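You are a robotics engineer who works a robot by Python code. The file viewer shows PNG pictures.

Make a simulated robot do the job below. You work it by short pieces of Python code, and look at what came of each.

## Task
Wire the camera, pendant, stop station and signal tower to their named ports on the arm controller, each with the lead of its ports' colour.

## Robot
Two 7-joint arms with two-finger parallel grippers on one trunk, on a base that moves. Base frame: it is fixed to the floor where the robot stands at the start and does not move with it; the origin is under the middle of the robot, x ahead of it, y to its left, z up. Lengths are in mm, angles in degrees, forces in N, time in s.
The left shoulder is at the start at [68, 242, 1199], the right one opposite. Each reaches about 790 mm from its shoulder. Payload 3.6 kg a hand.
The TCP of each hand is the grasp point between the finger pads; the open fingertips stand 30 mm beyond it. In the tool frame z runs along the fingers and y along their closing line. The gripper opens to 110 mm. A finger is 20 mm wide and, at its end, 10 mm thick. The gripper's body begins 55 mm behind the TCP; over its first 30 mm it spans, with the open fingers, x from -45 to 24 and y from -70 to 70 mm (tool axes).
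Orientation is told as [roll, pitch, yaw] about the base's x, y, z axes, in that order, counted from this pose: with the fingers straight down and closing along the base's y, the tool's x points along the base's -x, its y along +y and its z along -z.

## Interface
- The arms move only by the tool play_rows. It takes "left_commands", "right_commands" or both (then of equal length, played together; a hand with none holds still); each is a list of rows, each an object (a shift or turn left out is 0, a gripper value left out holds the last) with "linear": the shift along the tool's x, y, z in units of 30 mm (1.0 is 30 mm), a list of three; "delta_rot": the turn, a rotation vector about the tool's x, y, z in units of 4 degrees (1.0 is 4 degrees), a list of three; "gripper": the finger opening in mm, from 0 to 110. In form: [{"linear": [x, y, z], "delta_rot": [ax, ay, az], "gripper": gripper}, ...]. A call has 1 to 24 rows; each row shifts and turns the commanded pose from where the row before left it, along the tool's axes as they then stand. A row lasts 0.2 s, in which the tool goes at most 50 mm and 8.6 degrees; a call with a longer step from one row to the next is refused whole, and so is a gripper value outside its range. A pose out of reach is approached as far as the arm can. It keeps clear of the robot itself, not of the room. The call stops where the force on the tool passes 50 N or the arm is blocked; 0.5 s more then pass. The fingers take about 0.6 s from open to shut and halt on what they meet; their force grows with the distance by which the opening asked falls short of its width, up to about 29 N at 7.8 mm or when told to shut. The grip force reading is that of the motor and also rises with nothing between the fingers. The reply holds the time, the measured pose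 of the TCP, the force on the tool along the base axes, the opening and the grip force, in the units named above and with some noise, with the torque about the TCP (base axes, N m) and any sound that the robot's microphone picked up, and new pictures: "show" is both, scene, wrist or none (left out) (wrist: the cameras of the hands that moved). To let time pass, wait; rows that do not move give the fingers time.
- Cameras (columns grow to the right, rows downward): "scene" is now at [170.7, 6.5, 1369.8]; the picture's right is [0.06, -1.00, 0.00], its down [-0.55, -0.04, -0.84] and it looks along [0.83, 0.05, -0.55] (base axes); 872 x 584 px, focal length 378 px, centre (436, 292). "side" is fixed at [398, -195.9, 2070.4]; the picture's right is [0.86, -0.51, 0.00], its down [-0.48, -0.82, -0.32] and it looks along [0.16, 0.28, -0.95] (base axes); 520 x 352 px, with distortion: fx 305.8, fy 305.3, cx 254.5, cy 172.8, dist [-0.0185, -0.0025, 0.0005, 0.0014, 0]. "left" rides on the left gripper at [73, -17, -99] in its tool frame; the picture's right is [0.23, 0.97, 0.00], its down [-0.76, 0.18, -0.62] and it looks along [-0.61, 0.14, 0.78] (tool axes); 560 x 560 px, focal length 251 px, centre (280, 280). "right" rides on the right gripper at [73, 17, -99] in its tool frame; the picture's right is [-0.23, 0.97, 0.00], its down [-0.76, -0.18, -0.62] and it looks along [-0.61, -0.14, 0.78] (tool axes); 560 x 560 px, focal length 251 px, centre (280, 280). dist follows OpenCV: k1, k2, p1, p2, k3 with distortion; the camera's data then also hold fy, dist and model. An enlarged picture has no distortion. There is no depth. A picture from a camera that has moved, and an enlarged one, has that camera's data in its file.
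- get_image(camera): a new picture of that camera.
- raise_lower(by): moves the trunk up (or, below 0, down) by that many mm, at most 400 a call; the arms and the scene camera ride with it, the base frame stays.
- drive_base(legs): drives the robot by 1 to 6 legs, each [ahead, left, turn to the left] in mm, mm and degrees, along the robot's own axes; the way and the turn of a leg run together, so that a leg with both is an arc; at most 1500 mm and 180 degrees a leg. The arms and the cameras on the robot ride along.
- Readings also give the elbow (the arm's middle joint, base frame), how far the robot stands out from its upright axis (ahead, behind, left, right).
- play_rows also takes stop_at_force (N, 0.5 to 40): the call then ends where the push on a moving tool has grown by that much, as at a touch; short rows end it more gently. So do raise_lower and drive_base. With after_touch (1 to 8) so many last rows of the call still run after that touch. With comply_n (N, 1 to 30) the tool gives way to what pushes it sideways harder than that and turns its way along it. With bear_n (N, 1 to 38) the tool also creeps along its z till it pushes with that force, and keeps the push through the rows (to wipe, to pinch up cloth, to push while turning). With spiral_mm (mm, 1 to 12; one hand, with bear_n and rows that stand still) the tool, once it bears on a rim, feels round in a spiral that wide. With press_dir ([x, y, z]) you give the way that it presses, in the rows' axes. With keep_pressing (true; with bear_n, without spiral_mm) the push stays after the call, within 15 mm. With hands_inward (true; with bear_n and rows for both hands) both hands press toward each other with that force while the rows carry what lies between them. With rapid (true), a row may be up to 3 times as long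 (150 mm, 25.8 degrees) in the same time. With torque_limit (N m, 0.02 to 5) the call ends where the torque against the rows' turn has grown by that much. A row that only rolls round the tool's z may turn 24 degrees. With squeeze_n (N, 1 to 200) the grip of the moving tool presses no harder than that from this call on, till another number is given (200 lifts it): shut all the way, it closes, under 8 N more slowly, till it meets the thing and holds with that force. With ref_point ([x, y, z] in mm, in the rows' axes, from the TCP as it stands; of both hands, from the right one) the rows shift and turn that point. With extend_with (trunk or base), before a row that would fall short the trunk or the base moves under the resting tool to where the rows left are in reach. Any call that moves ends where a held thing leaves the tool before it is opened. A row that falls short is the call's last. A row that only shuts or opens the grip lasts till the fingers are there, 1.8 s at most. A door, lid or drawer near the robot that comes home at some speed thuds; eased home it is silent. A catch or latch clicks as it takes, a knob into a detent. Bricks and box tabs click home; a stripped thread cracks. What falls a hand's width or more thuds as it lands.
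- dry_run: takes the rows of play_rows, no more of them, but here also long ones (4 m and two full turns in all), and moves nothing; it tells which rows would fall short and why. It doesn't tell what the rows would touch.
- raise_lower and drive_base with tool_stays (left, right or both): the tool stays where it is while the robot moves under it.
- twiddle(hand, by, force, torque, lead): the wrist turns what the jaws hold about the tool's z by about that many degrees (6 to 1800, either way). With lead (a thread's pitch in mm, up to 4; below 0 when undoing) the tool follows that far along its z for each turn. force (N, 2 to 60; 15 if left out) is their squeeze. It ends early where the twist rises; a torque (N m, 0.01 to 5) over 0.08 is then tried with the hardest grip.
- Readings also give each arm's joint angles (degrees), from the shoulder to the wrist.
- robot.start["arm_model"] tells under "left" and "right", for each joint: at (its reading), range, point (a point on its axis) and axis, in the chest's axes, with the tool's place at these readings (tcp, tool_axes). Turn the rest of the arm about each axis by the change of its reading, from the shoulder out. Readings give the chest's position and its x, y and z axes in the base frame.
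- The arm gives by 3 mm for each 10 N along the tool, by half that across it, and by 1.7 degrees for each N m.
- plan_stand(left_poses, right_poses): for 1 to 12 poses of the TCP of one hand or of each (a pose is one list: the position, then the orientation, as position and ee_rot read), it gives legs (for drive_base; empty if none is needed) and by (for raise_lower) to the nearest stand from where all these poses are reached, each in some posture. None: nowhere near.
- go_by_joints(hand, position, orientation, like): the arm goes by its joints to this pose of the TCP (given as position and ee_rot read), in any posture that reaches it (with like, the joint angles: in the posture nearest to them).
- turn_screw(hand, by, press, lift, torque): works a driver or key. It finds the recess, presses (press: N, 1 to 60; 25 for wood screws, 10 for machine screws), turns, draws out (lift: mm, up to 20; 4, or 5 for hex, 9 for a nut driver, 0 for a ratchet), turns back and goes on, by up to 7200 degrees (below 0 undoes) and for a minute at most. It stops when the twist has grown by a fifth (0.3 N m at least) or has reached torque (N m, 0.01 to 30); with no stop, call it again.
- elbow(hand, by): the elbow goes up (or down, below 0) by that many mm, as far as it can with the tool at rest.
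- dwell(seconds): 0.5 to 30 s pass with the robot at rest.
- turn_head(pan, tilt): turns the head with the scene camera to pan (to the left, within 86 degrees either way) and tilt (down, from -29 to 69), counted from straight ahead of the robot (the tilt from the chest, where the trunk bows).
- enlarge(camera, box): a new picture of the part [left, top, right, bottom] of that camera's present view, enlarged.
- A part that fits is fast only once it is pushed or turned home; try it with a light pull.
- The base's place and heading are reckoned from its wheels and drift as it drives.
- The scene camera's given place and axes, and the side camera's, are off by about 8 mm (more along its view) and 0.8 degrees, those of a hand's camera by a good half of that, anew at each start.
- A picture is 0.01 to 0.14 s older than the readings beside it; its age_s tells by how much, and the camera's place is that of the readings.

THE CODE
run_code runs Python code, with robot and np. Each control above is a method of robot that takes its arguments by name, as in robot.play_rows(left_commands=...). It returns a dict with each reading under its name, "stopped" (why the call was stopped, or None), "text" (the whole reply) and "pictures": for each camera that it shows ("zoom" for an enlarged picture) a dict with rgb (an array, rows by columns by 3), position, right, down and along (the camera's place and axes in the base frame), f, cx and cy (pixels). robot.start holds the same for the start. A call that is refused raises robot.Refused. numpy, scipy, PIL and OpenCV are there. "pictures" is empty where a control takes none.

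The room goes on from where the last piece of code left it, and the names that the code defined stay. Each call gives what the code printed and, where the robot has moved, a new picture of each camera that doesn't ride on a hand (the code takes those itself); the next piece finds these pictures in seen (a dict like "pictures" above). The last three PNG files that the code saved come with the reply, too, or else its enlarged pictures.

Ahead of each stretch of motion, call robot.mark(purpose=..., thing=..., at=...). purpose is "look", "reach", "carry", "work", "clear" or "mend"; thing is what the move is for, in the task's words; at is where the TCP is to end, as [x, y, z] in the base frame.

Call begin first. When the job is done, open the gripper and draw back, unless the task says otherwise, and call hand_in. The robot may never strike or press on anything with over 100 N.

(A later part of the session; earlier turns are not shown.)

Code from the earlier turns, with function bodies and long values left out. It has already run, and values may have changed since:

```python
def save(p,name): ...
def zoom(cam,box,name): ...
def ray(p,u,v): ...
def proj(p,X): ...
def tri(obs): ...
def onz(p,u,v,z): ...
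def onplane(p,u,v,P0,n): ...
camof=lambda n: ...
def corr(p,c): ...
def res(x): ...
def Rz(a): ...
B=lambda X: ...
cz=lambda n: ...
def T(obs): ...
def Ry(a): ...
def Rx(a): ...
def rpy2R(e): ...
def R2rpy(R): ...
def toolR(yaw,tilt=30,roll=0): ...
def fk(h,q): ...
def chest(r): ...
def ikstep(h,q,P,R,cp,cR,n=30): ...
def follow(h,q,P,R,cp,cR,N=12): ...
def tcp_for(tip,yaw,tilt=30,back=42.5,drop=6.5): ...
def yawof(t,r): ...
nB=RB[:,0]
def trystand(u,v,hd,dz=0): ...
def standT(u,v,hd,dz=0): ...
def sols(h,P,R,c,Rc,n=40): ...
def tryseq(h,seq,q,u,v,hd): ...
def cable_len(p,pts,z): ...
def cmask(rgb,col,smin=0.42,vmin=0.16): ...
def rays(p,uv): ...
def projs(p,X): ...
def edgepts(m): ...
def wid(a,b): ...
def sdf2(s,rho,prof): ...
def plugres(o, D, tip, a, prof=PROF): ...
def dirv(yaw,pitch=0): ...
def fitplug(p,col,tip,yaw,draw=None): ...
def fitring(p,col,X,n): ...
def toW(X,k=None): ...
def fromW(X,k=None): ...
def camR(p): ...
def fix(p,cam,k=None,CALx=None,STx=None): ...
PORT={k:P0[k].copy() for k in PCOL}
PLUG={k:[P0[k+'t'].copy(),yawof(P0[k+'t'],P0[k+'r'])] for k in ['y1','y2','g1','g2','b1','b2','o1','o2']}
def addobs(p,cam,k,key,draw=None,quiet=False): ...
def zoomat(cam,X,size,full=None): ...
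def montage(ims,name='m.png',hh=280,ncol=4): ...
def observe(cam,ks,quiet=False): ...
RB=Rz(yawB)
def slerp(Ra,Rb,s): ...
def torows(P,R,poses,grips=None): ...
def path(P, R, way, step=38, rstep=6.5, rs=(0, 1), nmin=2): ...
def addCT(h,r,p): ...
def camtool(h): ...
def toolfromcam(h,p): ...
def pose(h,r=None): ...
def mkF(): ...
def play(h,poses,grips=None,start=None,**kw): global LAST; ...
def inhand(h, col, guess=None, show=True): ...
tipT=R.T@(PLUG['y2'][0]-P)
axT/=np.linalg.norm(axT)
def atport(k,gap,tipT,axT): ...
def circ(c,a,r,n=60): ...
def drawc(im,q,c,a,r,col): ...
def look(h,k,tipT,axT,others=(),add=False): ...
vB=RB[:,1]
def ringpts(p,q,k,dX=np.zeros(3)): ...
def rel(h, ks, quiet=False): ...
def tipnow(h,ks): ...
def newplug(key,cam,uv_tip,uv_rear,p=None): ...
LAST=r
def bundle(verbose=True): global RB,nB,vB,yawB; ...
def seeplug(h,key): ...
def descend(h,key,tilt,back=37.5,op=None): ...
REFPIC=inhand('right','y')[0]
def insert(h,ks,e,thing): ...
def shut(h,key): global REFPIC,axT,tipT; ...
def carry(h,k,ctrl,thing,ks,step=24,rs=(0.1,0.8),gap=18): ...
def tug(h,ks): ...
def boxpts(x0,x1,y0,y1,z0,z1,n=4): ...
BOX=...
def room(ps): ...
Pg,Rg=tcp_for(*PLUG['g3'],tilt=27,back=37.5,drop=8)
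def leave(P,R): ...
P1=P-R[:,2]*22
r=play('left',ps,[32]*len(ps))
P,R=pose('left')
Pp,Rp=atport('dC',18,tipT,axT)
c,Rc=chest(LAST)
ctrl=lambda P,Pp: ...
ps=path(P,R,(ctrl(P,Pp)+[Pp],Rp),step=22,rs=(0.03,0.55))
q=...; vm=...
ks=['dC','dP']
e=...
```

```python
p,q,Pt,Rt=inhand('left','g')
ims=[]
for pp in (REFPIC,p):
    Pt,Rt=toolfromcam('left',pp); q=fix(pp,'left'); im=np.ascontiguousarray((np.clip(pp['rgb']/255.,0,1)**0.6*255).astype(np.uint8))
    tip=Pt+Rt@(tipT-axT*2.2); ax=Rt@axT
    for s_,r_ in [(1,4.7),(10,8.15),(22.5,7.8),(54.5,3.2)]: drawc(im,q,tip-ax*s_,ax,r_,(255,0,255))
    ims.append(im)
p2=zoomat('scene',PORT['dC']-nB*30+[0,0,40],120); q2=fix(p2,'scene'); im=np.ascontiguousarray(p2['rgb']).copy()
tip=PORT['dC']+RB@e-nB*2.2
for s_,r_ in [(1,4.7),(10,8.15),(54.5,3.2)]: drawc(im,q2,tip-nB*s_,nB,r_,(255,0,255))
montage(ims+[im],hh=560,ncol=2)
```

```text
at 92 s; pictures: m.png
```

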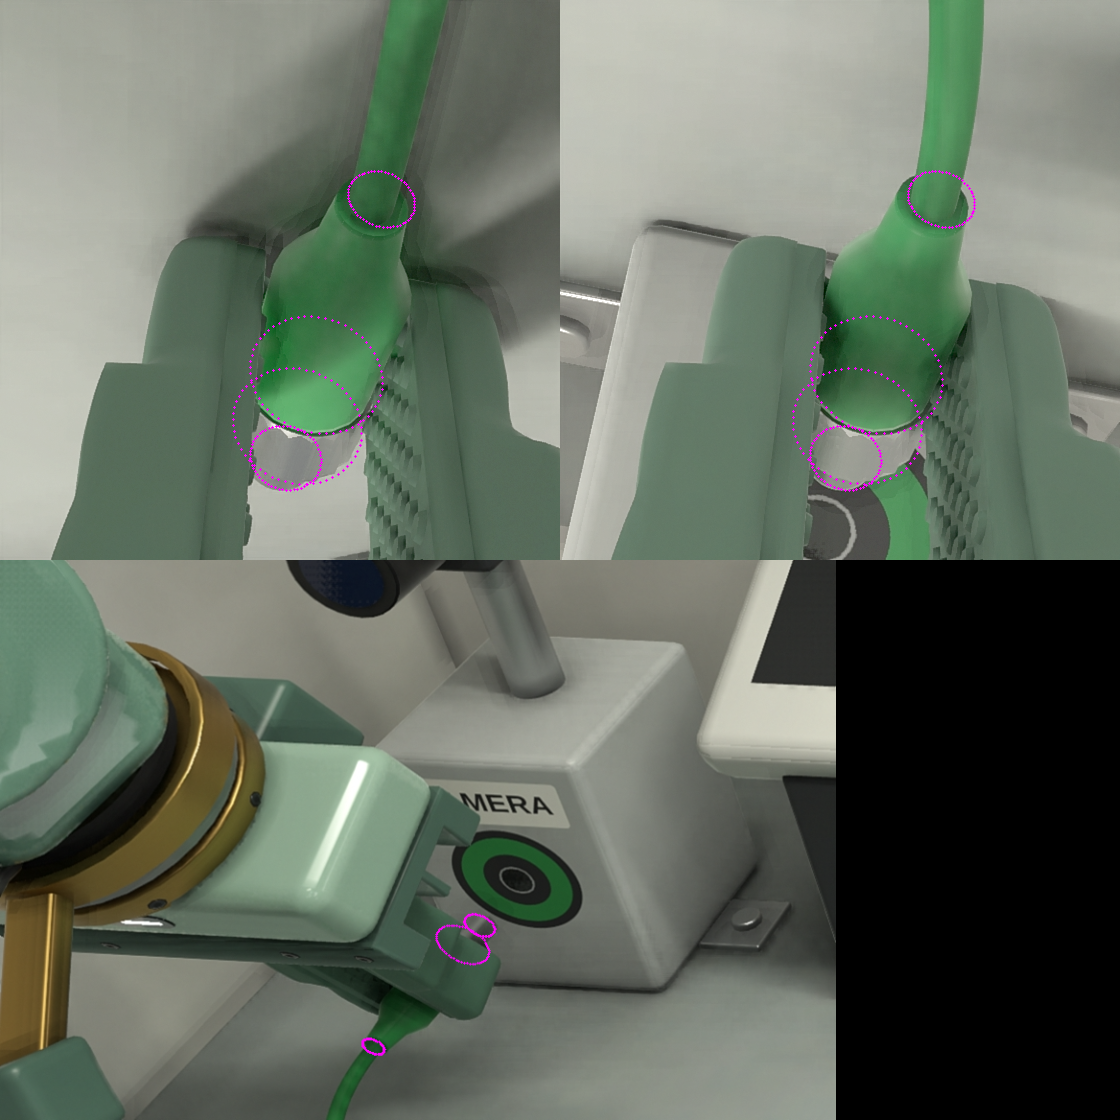

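```python
tipT=tipT-axT*2.2; e=tipnow('left',ks)
ok=insert('left',ks,e-[0,0.3,0.3],'green plug into the camera port')
if ok: tug('left',ks)
p,q=look('left','dC',tipT,axT,['dP'])
```

```text
rings ['dC', 'dP'] shift (u,v,z) [ 0.5 -1.4 -0.5] cost 2.54
tip against dC (in, left, up) [-20.8   0.5  -0.8]
left t 94.9 at [799.9 690.  923.1] [0.1, -26.5, 8.7] err [-4.  -1.3 -0.8] 0.5 deg F [-2.9, 0.2, 1.0] grip 14.1 29.0 stopped stopped in row 9 (left hand): the force on the tool changed by as much as was asked; the commanded pose now lies on the row's line, as far along as the tool got
  q [76.4, 47.9, -70.8, 51.8, 94.4, -67.4, 20.9] elbow [ 519.1  548.4 1130.9]
   ["stopped in row 9 (left hand): the force on the tool changed by as much as was asked; the commanded pose now lies on the row's line, as far along as the tool got"]
F [-2.8  0.6  1. ]
rings ['dC', 'dP'] shift (u,v,z) [ 0.9 -0.5  1. ] cost 2.94
tip against dC (in, left, up) [4.2 0.7 0.7]
left t 96.4 at [804.7 690.8 924.2] [0.1, -26.4, 8.4] err [4.7 0.8 1.1] 0.2 deg F [-10.4, -2.5, -0.1] grip 14.1 29.1 stopped None
  q [76.9, 46.1, -70.3, 48.6, 94.8, -67.7, 19.0] elbow [ 525.9  542.6 1130.4]
   ['heard: snap']
F [-10.6  -1.   -0.1]
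rings ['dC', 'dP'] shift (u,v,z) [ 1.  -0.4 -0.1] cost 4.55
tip against dC (in, left, up) [9.  0.9 0.6]
left t 97.5 at [803.9 689.9 923.5] [0.1, -27.3, 8.5] err [ 5.1 -0.  -0.8] 0.9 deg F [6.8, 1.9, 0.3] grip 14.1 28.9 stopped None
  q [76.3, 47.4, -70.4, 51.1, 93.8, -66.4, 20.2] elbow [ 521.4  546.6 1131.8]
F [7.  0.9 0.3]
rings ['dC', 'dP'] shift (u,v,z) [1.7 0.2 0. ] cost 8.12
tip against dC (in, left, up) [9.3 0.8 0.6]
tip-port (u,v,z) [7.5 0.6 0.6]
dC seen-model [ 0.   0.2 -0.8] r 17.79 10.75 rms 0.33 cover 0.46
dP seen-model [-0.  -1.9 -0.9] r 18.20 10.88 rms 0.05 cover 0.62
at 98 s; pictures: scene, side, m.png
```

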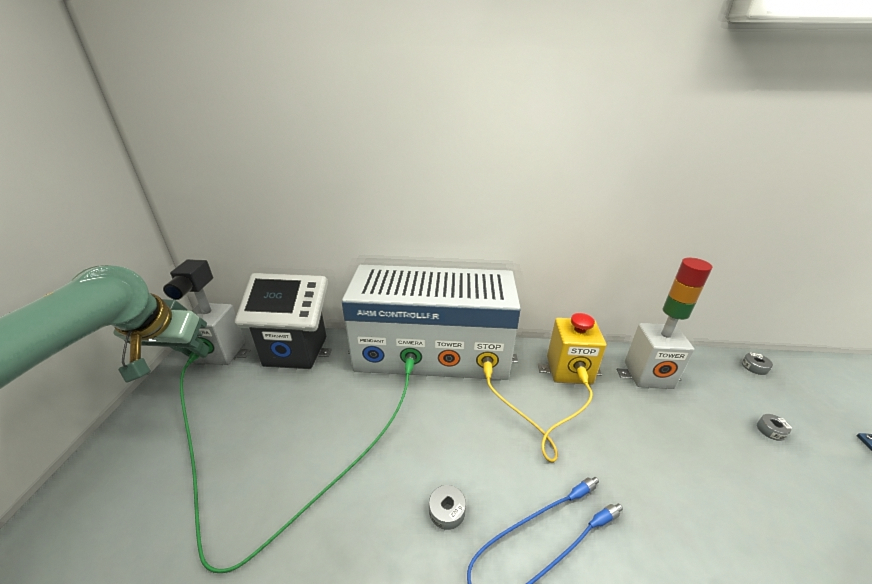

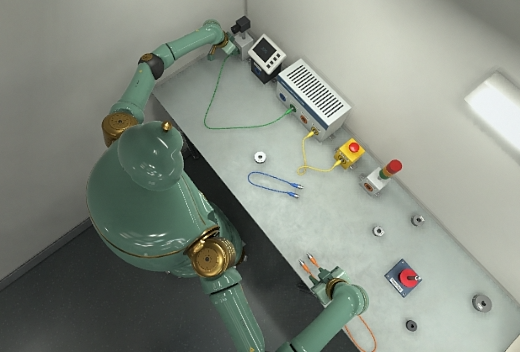

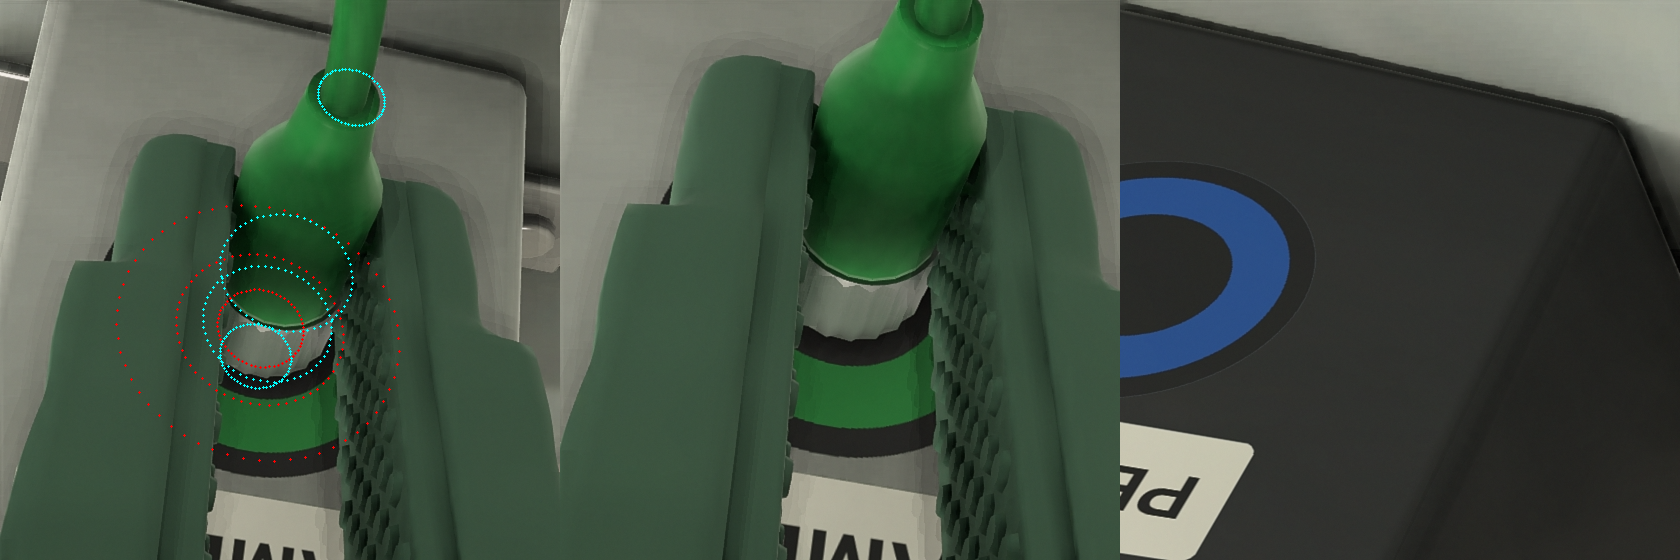

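```python
observe('scene',['b1','b2'])
qs=fix(robot.get_image(camera='scene')['pictures']['scene'],'scene'); print('loop',B(onz(qs,551,461,853)),'b1',B(PLUG['b1'][0]),'weight',B(onz(qs,447,500,870)))
Pg,Rg=tcp_for(*PLUG['b1'],tilt=22,back=37.5,drop=8); P,R=pose('left'); P1=P-R[:,2]*22
ps=leave(P,R)+path(P1,R,([P1-R[:,2]*50-vB*30,RB@np.array([800,250,1060.]),Pg+[0,0,60]-Rg[:,2]*80,Pg+[0,0,22]],Rg),step=47.5,rs=(0.2,0.9))
print(len(ps),room(ps[4:])); c,Rc=chest(LAST); q=LAST['left_joint angles']
for Pn,Rn in ps:
    q,e_=ikstep('left',q,Pn,Rn,c,Rc); print(B(Pn).round(0),B(c+Rc@fk('left',q)[2][3]).round(0),round(e_,1))
print(q.round(0))
for tp,yw in [((715,30,858),-105),((700,-20,858),-125),((740,60,858),-85)]:
    print(follow('left',q,*tcp_for(RB@np.array(tp),yw,tilt=22),c,Rc)[:2])
print(robot.dry_run(left_commands=torows(P,R,ps[:24]))['text'])
save(zoomat('scene',PLUG['b1'][0],200),'t.png')
```

```text
scene b1 d [-0.4  0.5  0. ] yaw -48.7 rms 0.27 n 468
scene b2 d [0.1 1.  0. ] yaw -50.9 rms 0.28 n 496
loop [760.8 -57.4 853. ] b1 [ 733.  -116.5  858. ] weight [682.   97.2 870. ]
24 {'pend': 30, 'pendb': 43, 'cam': 27, 'lens': 21}
[894. 569. 924.] [ 520.  547. 1130.] 0.0
[894. 569. 924.] [ 520.  547. 1130.] 0.0
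[890. 569. 931.] [ 516.  553. 1133.] 0.2
[884. 569. 943.] [ 508.  561. 1139.] 0.0
[874. 549. 959.] [ 499.  571. 1145.] 0.0
[866. 524. 970.] [ 494.  576. 1150.] 0.0
[858. 497. 979.] [ 493.  578. 1153.] 0.0
[850. 467. 987.] [ 495.  577. 1156.] 0.0
[840. 434. 995.] [ 499.  574. 1158.] 0.0
[ 831.  399. 1001.] [ 506.  568. 1160.] 0.0
[ 820.  360. 1006.] [ 516.  560. 1160.] 0.0
[ 809.  319. 1010.] [ 529.  547. 1161.] 0.0
[ 797.  276. 1013.] [ 543.  530. 1161.] 0.0
[ 786.  233. 1014.] [ 559.  509. 1160.] 0.0
[ 774.  189. 1013.] [ 575.  484. 1159.] 0.0
[ 762.  147. 1010.] [ 588.  456. 1157.] 0.0
[ 751.  106. 1005.] [ 598.  426. 1153.] 0.0
[741.  68. 998.] [ 605.  395. 1148.] 0.0
[732.  32. 989.] [ 609.  366. 1142.] 0.0
[724.   0. 978.] [ 609.  337. 1134.] 0.0
[717. -28. 965.] [ 606.  311. 1126.] 0.0
[712. -53. 948.] [ 601.  287. 1117.] 0.0
[710. -72. 928.] [ 594.  267. 1107.] 0.0
[712. -83. 904.] [ 586.  252. 1096.] 0.0
[ 76. -10. -86.  69.  82. -81.  46.]
(array([ 72.3,  11.1, -77.9,  72.5, 109.7, -91.1, -30. ]), np.float64(0.007651170227835505))
(array([  73.6,   -5. ,  -75.8,   51.7,  114.3, -100.5,  -50.1]), np.float64(0.01077345604866741))
(array([ 72. ,  19.2, -79.2,  81.7, 102.5, -83.1, -11.6]), np.float64(0.005987618277242337))
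every row is in reach
at 98 s; pictures: scene, side, t.png
```

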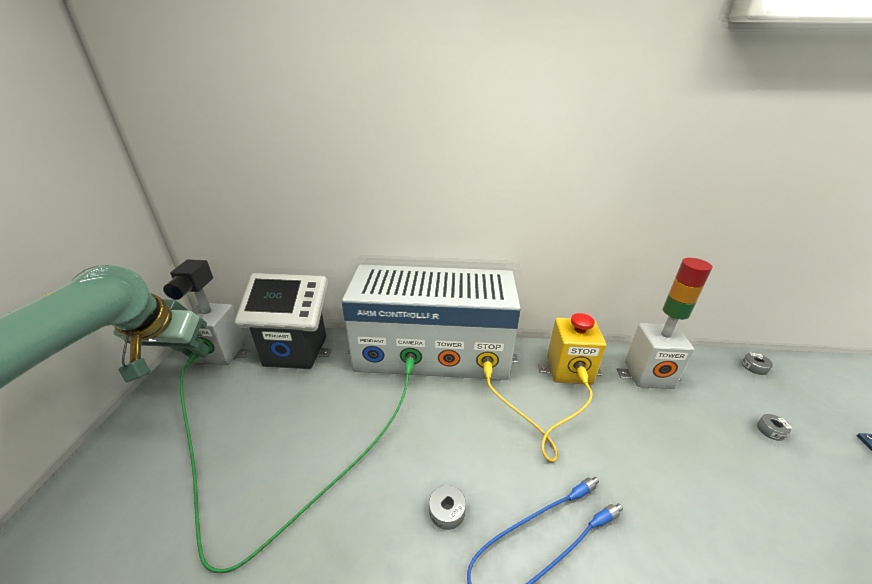

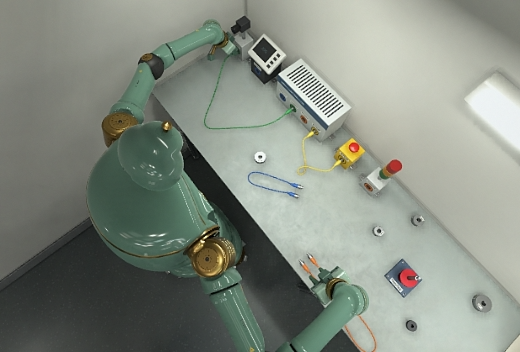

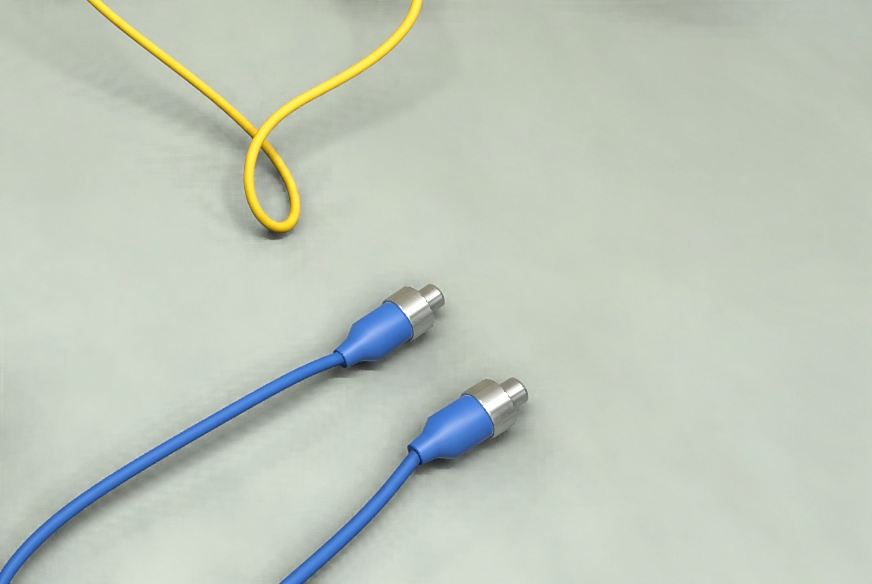

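```python
def leave(P,R): return [(P,R)]*2+[(P-R[:,2]*d,R) for d in (12,34)]
P1=P-R[:,2]*34
ps=leave(P,R)+path(P1,R,([P1-R[:,2]*30-vB*40,RB@np.array([810,250,1060.]),Pg+[0,0,60]-Rg[:,2]*80,Pg+[0,0,22]],Rg),step=47.5,rs=(0.2,0.9))
print(len(ps),room(ps[4:]))
robot.mark(purpose='reach',thing='blue lead, first plug (after letting go of the green)',at=[float(a) for a in Pg])
r=play('left',ps,[32]*len(ps))
if r['stopped'] is None: descend('left','b1',22)
```

```text
23 {'pend': 32, 'pendb': 42, 'cam': 30, 'lens': 24}
left t 103.8 at [713.1  17.5 904.4] [-0.5, -21.8, -48.9] err [-3.1 -0.9  0.8] 0.5 deg F [1.0, 0.2, 0.5] grip 32.0 0.1 stopped None
  q [75.7, -10.1, -85.9, 69.0, 82.9, -81.7, 45.6] elbow [ 583.4  254.9 1095.7]
b1 seen [740.  -11.5 858. ] yaw -49.1 rms 0.34 n 272 model [array([742.1, -11.3, 858. ]), np.float64(-48.917022064670704)]
left t 105.9 at [714.9  17.3 882.1] [-0.1, -22.0, -48.8] err [ 0.8 -1.   3. ] 0.1 deg F [-1.2, -0.3, 2.4] grip 32.1 0.1 stopped stopped in row 7 (left hand): the force on the tool changed by as much as was asked; the commanded pose now lies on the row's line, as far along as the tool got
  q [73.3, -10.3, -87.0, 67.2, 79.8, -78.9, 43.9] elbow [ 580.5  248.3 1083.3]
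   ["stopped in row 7 (left hand): the force on the tool changed by as much as was asked; the commanded pose now lies on the row's line, as far along as the tool got"]
b1 seen [742.5 -13.  858. ] yaw -48.8 rms 0.32 n 256 model [array([742.1, -11.3, 858. ]), np.float64(-48.917022064670704)]
corner: behind tip 39.0, left of axis -0.8, z 850.5 reading z 849.3
at 106 s; pictures: scene, side, m.png
```

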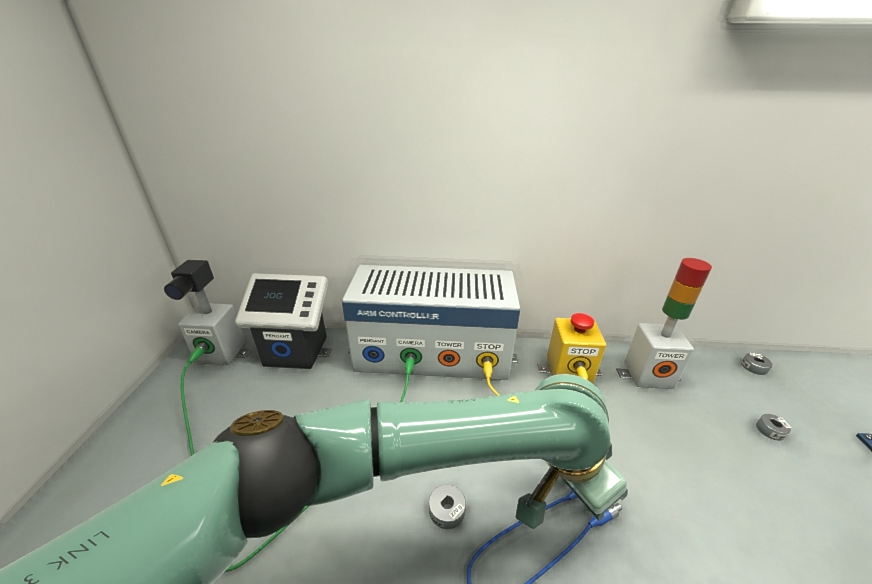

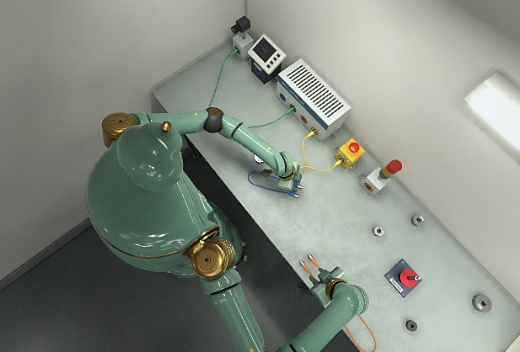

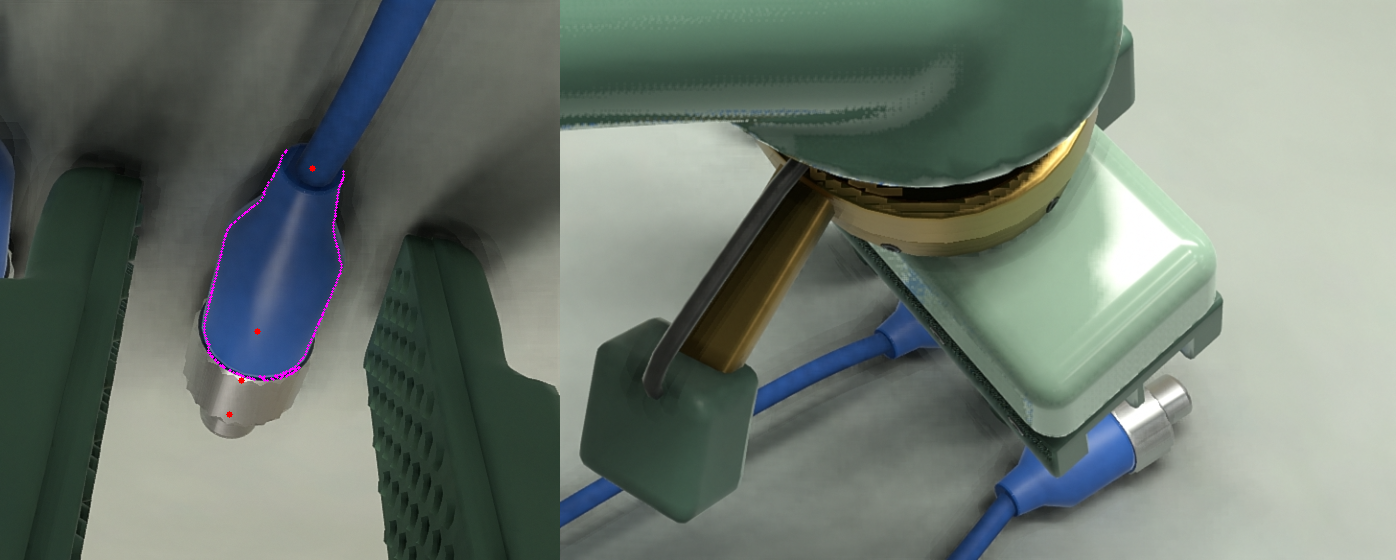

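```python
ok=shut('left','b1')
P,R=pose('left'); Pp,Rp=atport('dP',18,tipT,axT)
CP=[P+[0,0,190],RB@np.array([850,20,1080.]),RB@np.array([830,400,1070.]),Pp-nB*55+[0,0,15],Pp]
psAll=path(P,R,(CP,Rp),step=30,rs=(0.1,0.8))
print(len(psAll),room(psAll),room([atport('dP',-10,tipT,axT)])); print(np.array([B(a) for a,_ in psAll]).round(0))
d=robot.dry_run(left_commands=torows(P,R,psAll))['text']; print(d)
if ok and 'every row is in reach' in d:
    robot.mark(purpose='carry',thing='blue lead to the pendant port',at=[float(a) for a in atport('dP',-10,tipT,axT)[0]])
    n1=int(np.argmax([B(a)[1]>215 for a,_ in psAll]))+1
    r=play('left',psAll[:n1])
    zoom('side',[210,90,340,210],'t')
```

```text
b1 seen [741.5 -13.4 858.5] yaw -49.8 rms 0.37 n 244 model [array([742.1, -11.3, 858.5]), np.float64(-48.917022064670704)]
left t 107.1 at [712.9  18.5 882.2] [-0.1, -22.0, -48.8] err [-2.   1.2  0.1] 0.2 deg F [-1.7, 0.9, 1.8] grip 14.3 29.3 stopped None
  q [73.3, -10.3, -87.0, 67.4, 79.8, -79.0, 44.1] elbow [ 580.5  248.3 1083.3]
tipT [-28.8   0.   37.1] [-0.927, 0.0, 0.375]
24 {'pend': 36, 'pendb': 38} {'pend': 8, 'pendb': 10}
[[ 709.  -82.  903.]
 [ 711.  -80.  925.]
 [ 716.  -76.  946.]
 [ 722.  -68.  968.]
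 [ 731.  -56.  988.]
 [ 742.  -39. 1007.]
 [ 753.  -17. 1021.]
 [ 764.   10. 1033.]
 [ 775.   39. 1041.]
 [ 785.   71. 1046.]
 [ 794.  104. 1048.]
 [ 802.  138. 1047.]
 [ 808.  173. 1045.]
 [ 813.  207. 1041.]
 [ 818.  239. 1034.]
 [ 821.  271. 1027.]
 [ 824.  300. 1018.]
 [ 826.  327. 1007.]
 [ 828.  351.  995.]
 [ 831.  373.  982.]
 [ 834.  392.  968.]
 [ 839.  407.  952.]
 [ 848.  416.  935.]
 [ 865.  419.  923.]]
every row is in reach
left t 110.7 at [ 773.6  356.5 1032.4] [0.0, -22.4, -4.1] err [-1.8  3.5 -2.1] 0.4 deg F [-0.1, -0.6, -0.4] grip 14.4 29.1 stopped None
  q [89.8, 34.2, -78.5, 94.8, 98.3, -98.8, 77.0] elbow [ 576.   488.9 1175.6]
at 111 s; pictures: scene, side, t.png
```

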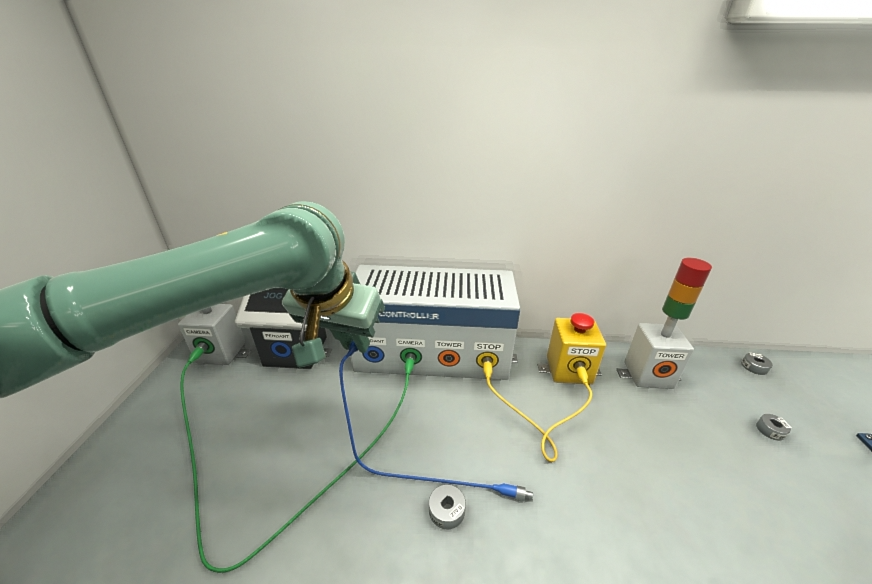

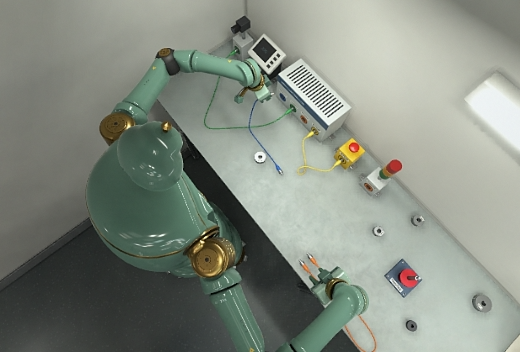

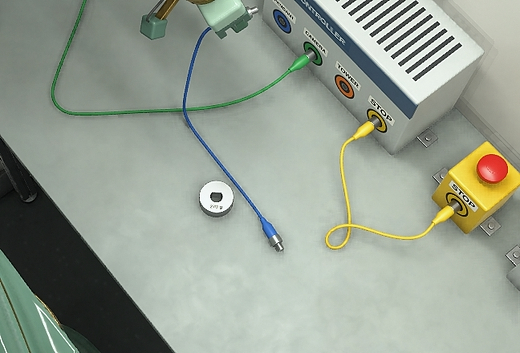

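```python
ks=['dP','dC','cP']
ctrl=lambda P,Pp:[RB@np.array([855,380,1040.]),RB@np.array([850,440,1045.]),Pp-nB*25+[0,0,30]]
P,R=pose('left'); Pp,Rp=atport('dP',18,tipT,axT); ps=path(P,R,(ctrl(P,Pp)+[Pp],Rp),step=22,rs=(0,0.6)); print(room(ps)); print(np.array([B(a) for a,_ in ps]).round(0))
e=carry('left','dP',ctrl,'blue lead to the pendant port',ks,step=22,rs=(0,0.6))
```

```text
{'pend': 36, 'pendb': 38}
[[ 820.  255. 1033.]
 [ 823.  268. 1034.]
 [ 827.  282. 1034.]
 [ 830.  297. 1035.]
 [ 834.  315. 1035.]
 [ 838.  333. 1035.]
 [ 841.  353. 1034.]
 [ 844.  373. 1030.]
 [ 847.  392. 1023.]
 [ 848.  408. 1010.]
 [ 849.  417.  994.]
 [ 850.  420.  977.]
 [ 852.  421.  961.]
 [ 855.  420.  947.]
 [ 859.  419.  934.]
 [ 865.  419.  923.]]
16 every row is in reach
left t 114.4 at [798.  534.7 926.7] [0.1, -22.3, 8.4] err [ 0.8 -2.3  3.2] 0.4 deg F [-1.0, 0.4, -0.3] grip 14.4 28.6 stopped None
  q [76.5, 44.3, -74.5, 76.0, 86.4, -80.1, 55.3] elbow [ 531.9  535.1 1127.1]
tip-port (u,v,z) [-17.5  -2.2   3.4]
dP seen-model [ 0.   0.1 -0.7] r 18.04 10.89 rms 0.28 cover 0.62
dC seen-model [-0.   1.6 -0.7] r 18.05 11.01 rms 0.18 cover 0.92
cP seen-model [ 0.  -1.9 -0.6] r 18.20 10.86 rms 0.05 cover 0.58
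rings ['dP', 'dC', 'cP'] shift (u,v,z) [ 1.7  0.2 -0.3] cost 5.24
tip against dP (in, left, up) [-15.7  -2.    3.1]
at 114 s; pictures: scene, side, m.png
```

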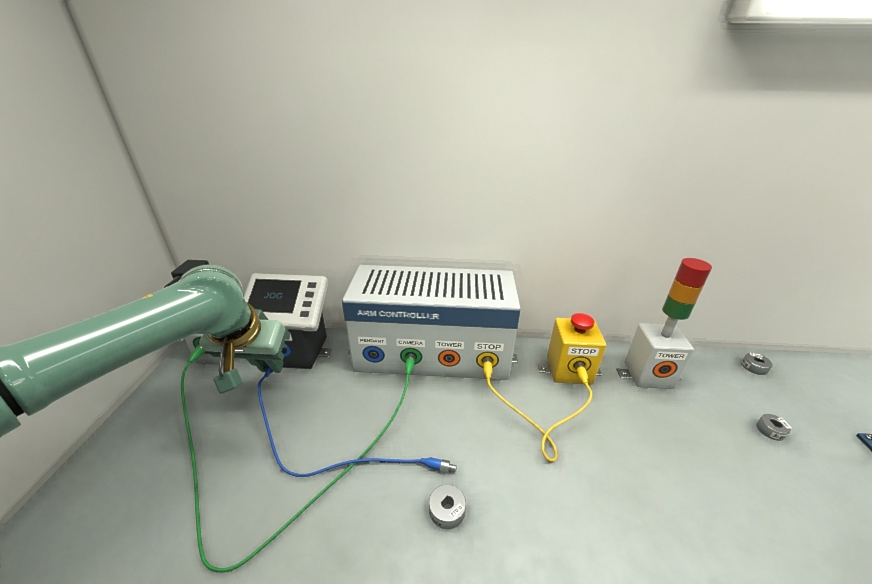

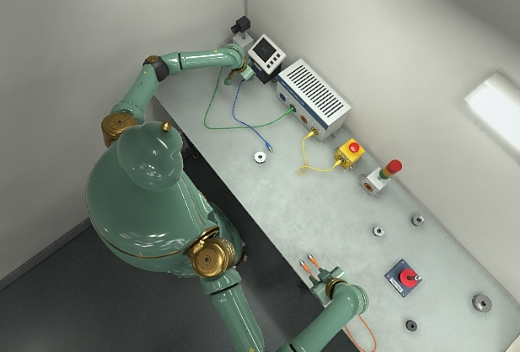

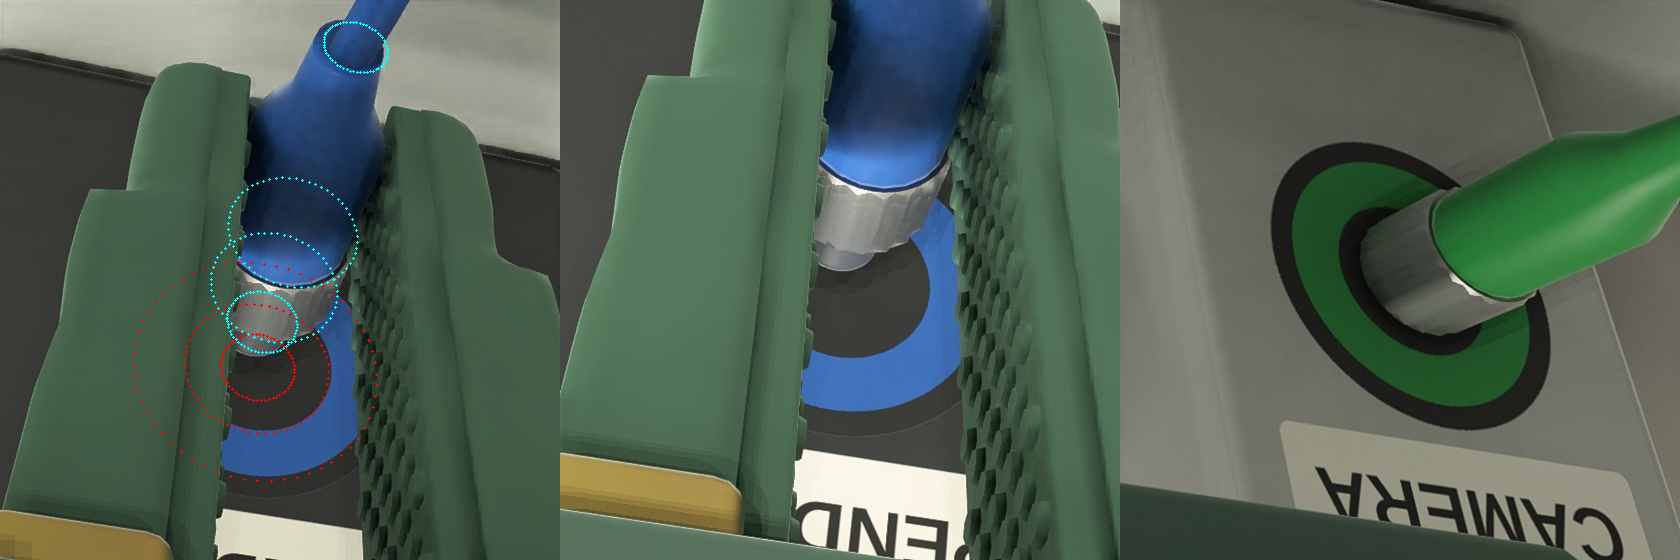

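```python
ok=insert('left',ks,e-[0,0.6,0.3],'blue plug into the pendant port')
if ok: tug('left',ks)
p,q=look('left','dP',tipT,axT,['dC'])
```

```text
left t 116.3 at [817.4 541.4 923. ] [0.5, -21.4, 8.1] err [-3.8  0.5 -1.1] 0.8 deg F [-7.0, 0.2, -1.7] grip 14.3 29.0 stopped None
  q [77.5, 39.7, -73.9, 66.8, 87.8, -80.1, 49.9] elbow [ 546.1  513.3 1124.4]
F [-6.9  1.2 -1.7]
rings ['dP', 'dC'] shift (u,v,z) [ 2.2 -0.8  0.9] cost 6.12
tip against dP (in, left, up) [ 4.4  0.9 -0.1]
left t 117.8 at [824.  542.2 924.7] [0.4, -21.2, 8.1] err [6.7 0.7 1.7] 0.1 deg F [-10.7, 0.2, -2.0] grip 14.3 28.8 stopped None
  q [77.8, 38.4, -73.6, 64.5, 88.0, -80.1, 48.6] elbow [ 550.6  510.1 1126.2]
   ['heard: snap']
F [-10.6   1.7  -2. ]
rings ['dP', 'dC'] shift (u,v,z) [ 1.  -0.7 -0.8] cost 5.28
tip against dP (in, left, up) [ 9.9  0.8 -0.1]
left t 119.1 at [822.9 541.2 923.1] [0.4, -22.0, 8.2] err [ 4.7 -0.1 -1.7] 0.9 deg F [8.7, 3.4, -1.4] grip 14.3 29.3 stopped None
  q [77.3, 39.6, -73.6, 66.8, 86.7, -79.3, 49.9] elbow [ 546.3  512.4 1124.4]
F [ 9.1  2.1 -1.4]
rings ['dP', 'dC'] shift (u,v,z) [ 6.9  6.  -2.4] cost 618.51
tip against dP (in, left, up) [14.9  6.8 -2.7]
tip-port (u,v,z) [ 8.   0.7 -0.3]
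dP seen-model [-0.   0.2 -1.3] r 18.11 10.98 rms 0.32 cover 0.50
dC seen-model [-0.   2.  -1.5] r 18.10 10.99 rms 0.17 cover 1.00
at 119 s; pictures: scene, side, m.png
```

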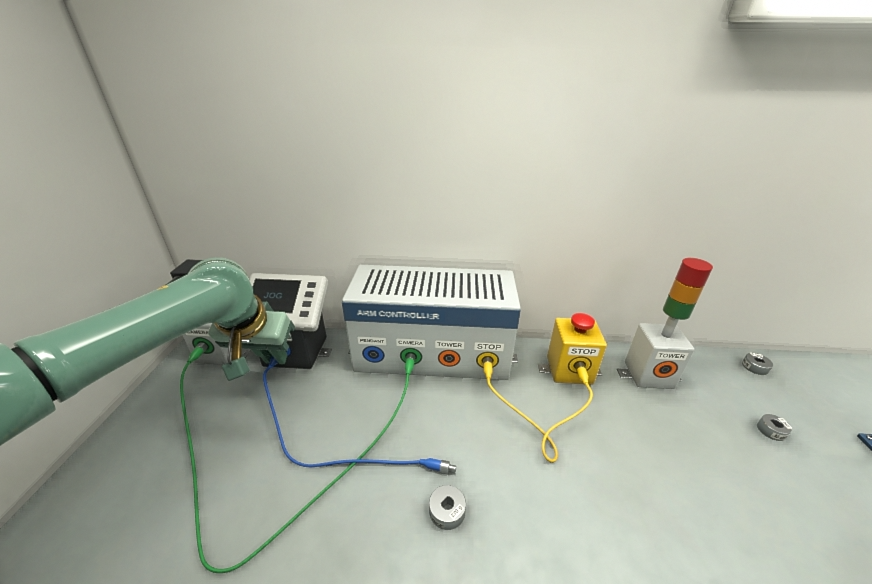

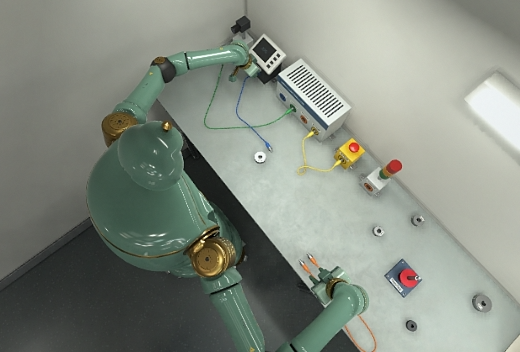

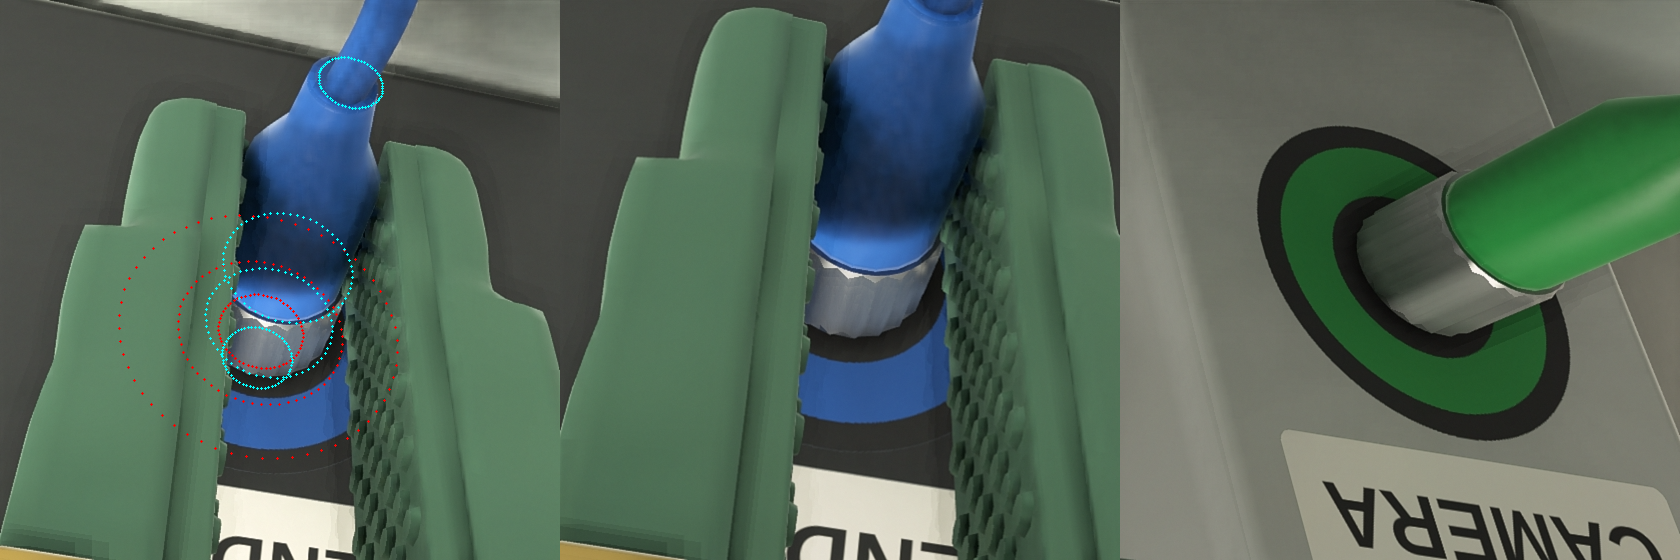

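```python
def tug(h,ks):
    P,R=pose(h); n_=R@axT; F=-(np.array(LAST[h+'_force'])@nB); d=0.34*(max(F,0)+4.5)
    r=play(h,[(P-n_*d*s,R) for s in (0.4,0.75,1,1,1)]); print('F',RB.T@np.array(r[h+'_force']))
    return tipnow(h,ks)
dr=newplug('b3','scene',(456,469),(420,462))
BOX['weight']=(659,705,74,120,850,874)
Pg,Rg=tcp_for(*PLUG['b3'],tilt=22,back=37.5,drop=8); P,R=pose('left'); P1=P-R[:,2]*34
ps=leave(P,R)+path(P1,R,([P1-R[:,2]*40-nB*30,Pg+[0,0,50]-Rg[:,2]*70,Pg+[0,0,22]],Rg),step=36,rstep=8.4,rs=(0.05,1))
print(len(ps),room(ps[4:]),room([(Pg,Rg)])); print(np.array([B(a) for a,_ in ps]).round(0))
d=robot.dry_run(left_commands=torows(P,R,ps[:24]))['text']; print(d); montage(dr,hh=400)
```

```text
b3 [715.2 189.5 858. ] (array([716.4, 191.1, 858. ]), np.float64(-89.34426148241444), np.float64(0.47659223753811547), np.int64(418))
20 {'pend': 33, 'pendb': 38, 'weight': 7} {'weight': 6}
[[891. 419. 923.]
 [891. 419. 923.]
 [887. 419. 934.]
 [879. 419. 955.]
 [866. 413. 964.]
 [854. 401. 969.]
 [844. 385. 974.]
 [833. 367. 977.]
 [822. 346. 979.]
 [812. 323. 979.]
 [801. 298. 979.]
 [790. 272. 977.]
 [780. 247. 973.]
 [771. 222. 968.]
 [763. 199. 962.]
 [756. 178. 953.]
 [750. 160. 944.]
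 [746. 145. 932.]
 [743. 134. 919.]
 [741. 127. 904.]]
every row is in reach
at 119 s; pictures: scene, side, m.png
```

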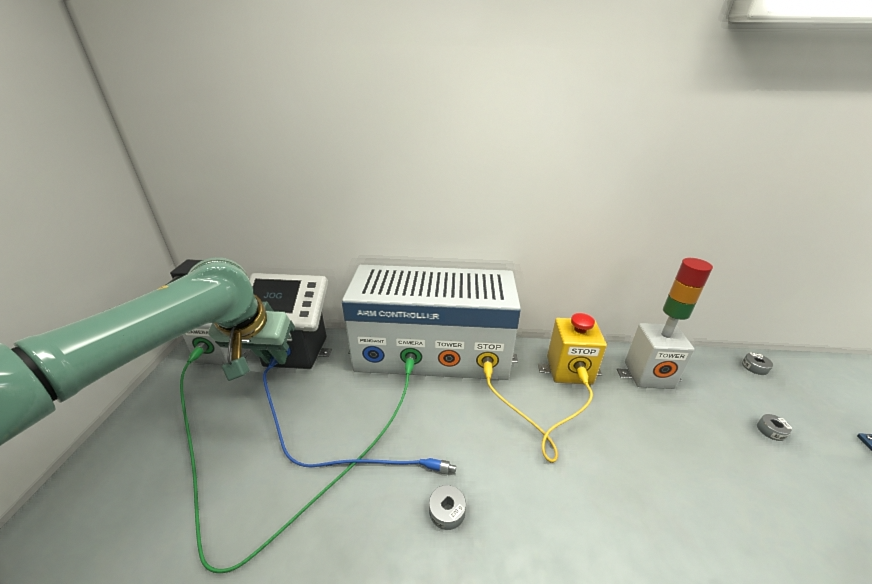

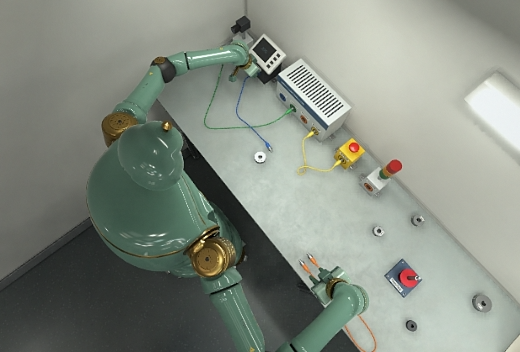

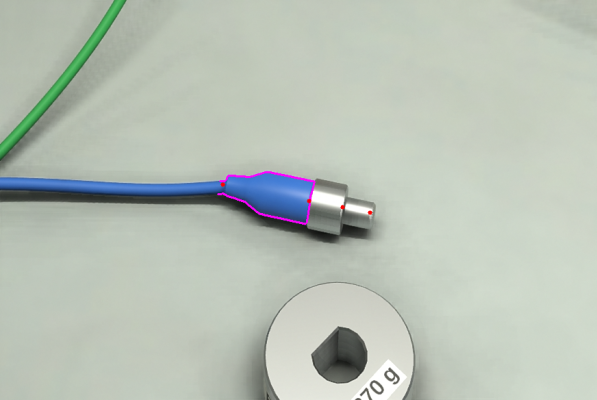

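```python
robot.mark(purpose='reach',thing='blue lead, second plug (after letting go of the first)',at=[float(a) for a in Pg])
r=play('left',ps,[32]*6+[28]*(len(ps)-6))
t,y,dr=seeplug('left','b3')
montage(dr+[robot.get_image(camera='left')['pictures']['left']['rgb'],zoomat('scene',PORT['dP']-nB*20,80)['rgb']],hh=500)
```

```text
left t 124.5 at [713.  229.1 906.2] [-0.6, -22.2, -89.4] err [-3.  -1.5  2.7] 0.7 deg F [0.2, -0.3, -0.2] grip 28.1 0.1 stopped None
  q [70.8, 22.1, -73.1, 84.9, 107.1, -91.8, -13.9] elbow [ 573.7  431.7 1082.2]
b3 seen [715. 190. 858.] yaw -90.2 rms 0.37 n 247 model [array([716.4, 191.1, 858. ]), np.float64(-89.34426148241444)]
at 125 s; pictures: scene, side, m.png
```

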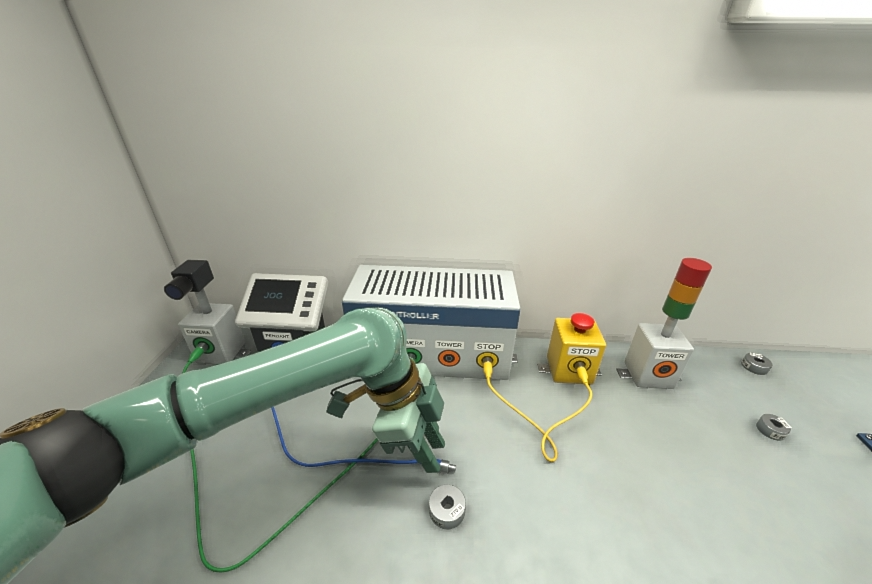

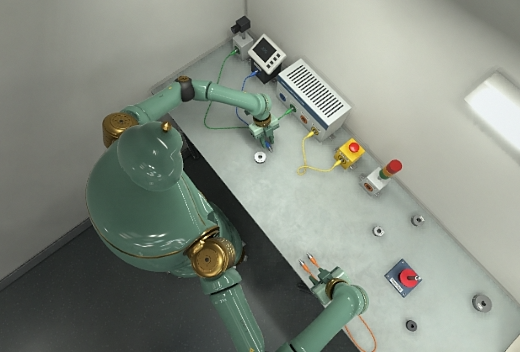

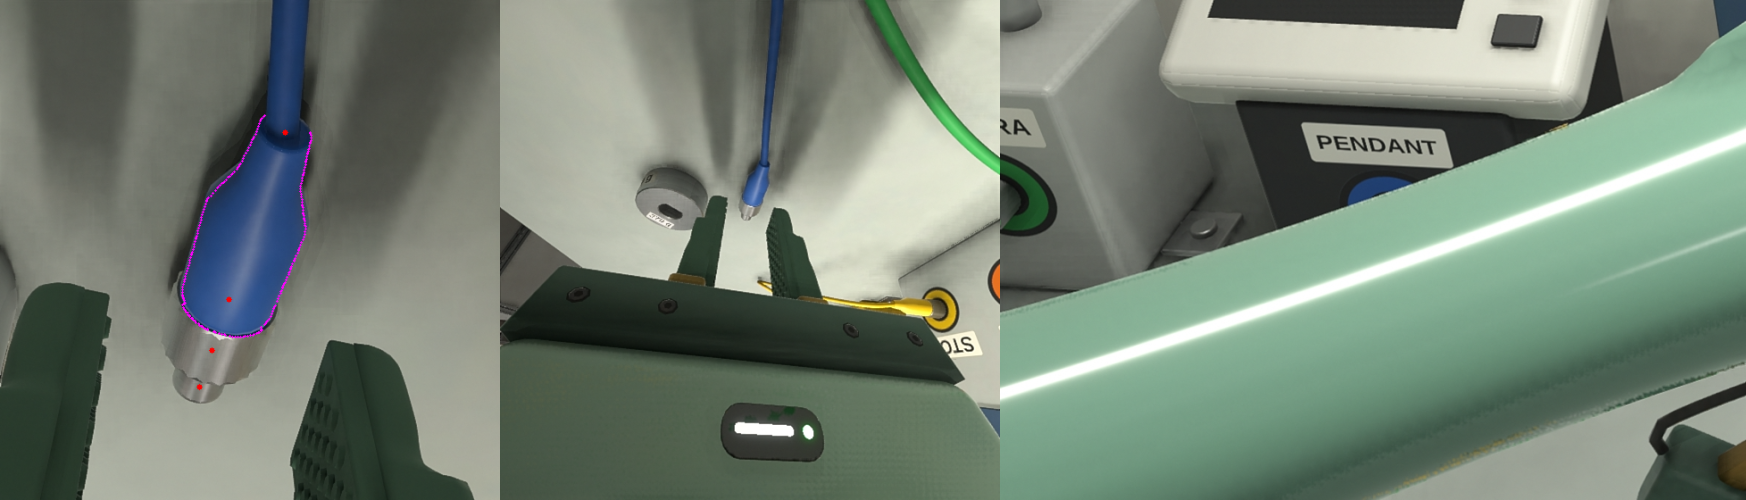

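```python
descend('left','b3',22)
```

```text
b3 seen [714.9 190.  858. ] yaw -90.1 rms 0.35 n 249 model [array([716.4, 191.1, 858. ]), np.float64(-89.34426148241444)]
left t 127.1 at [715.3 230.9 881.3] [-0.1, -22.1, -89.6] err [0.7 1.4 2.2] 0.2 deg F [-1.1, 0.9, 2.3] grip 28.2 0.1 stopped stopped in row 8 (left hand): the force on the tool changed by as much as was asked; the commanded pose now lies on the row's line, as far along as the tool got
  q [68.2, 21.3, -73.2, 82.4, 103.7, -89.2, -17.2] elbow [ 569.5  423.2 1062.8]
   ["stopped in row 8 (left hand): the force on the tool changed by as much as was asked; the commanded pose now lies on the row's line, as far along as the tool got"]
b3 seen [714.9 189.7 858. ] yaw -90.2 rms 0.35 n 242 model [array([716.4, 191.1, 858. ]), np.float64(-89.34426148241444)]
corner: behind tip 39.1, left of axis 0.3, z 849.7 reading z 850.6
at 127 s; pictures: scene, side, m.png
```

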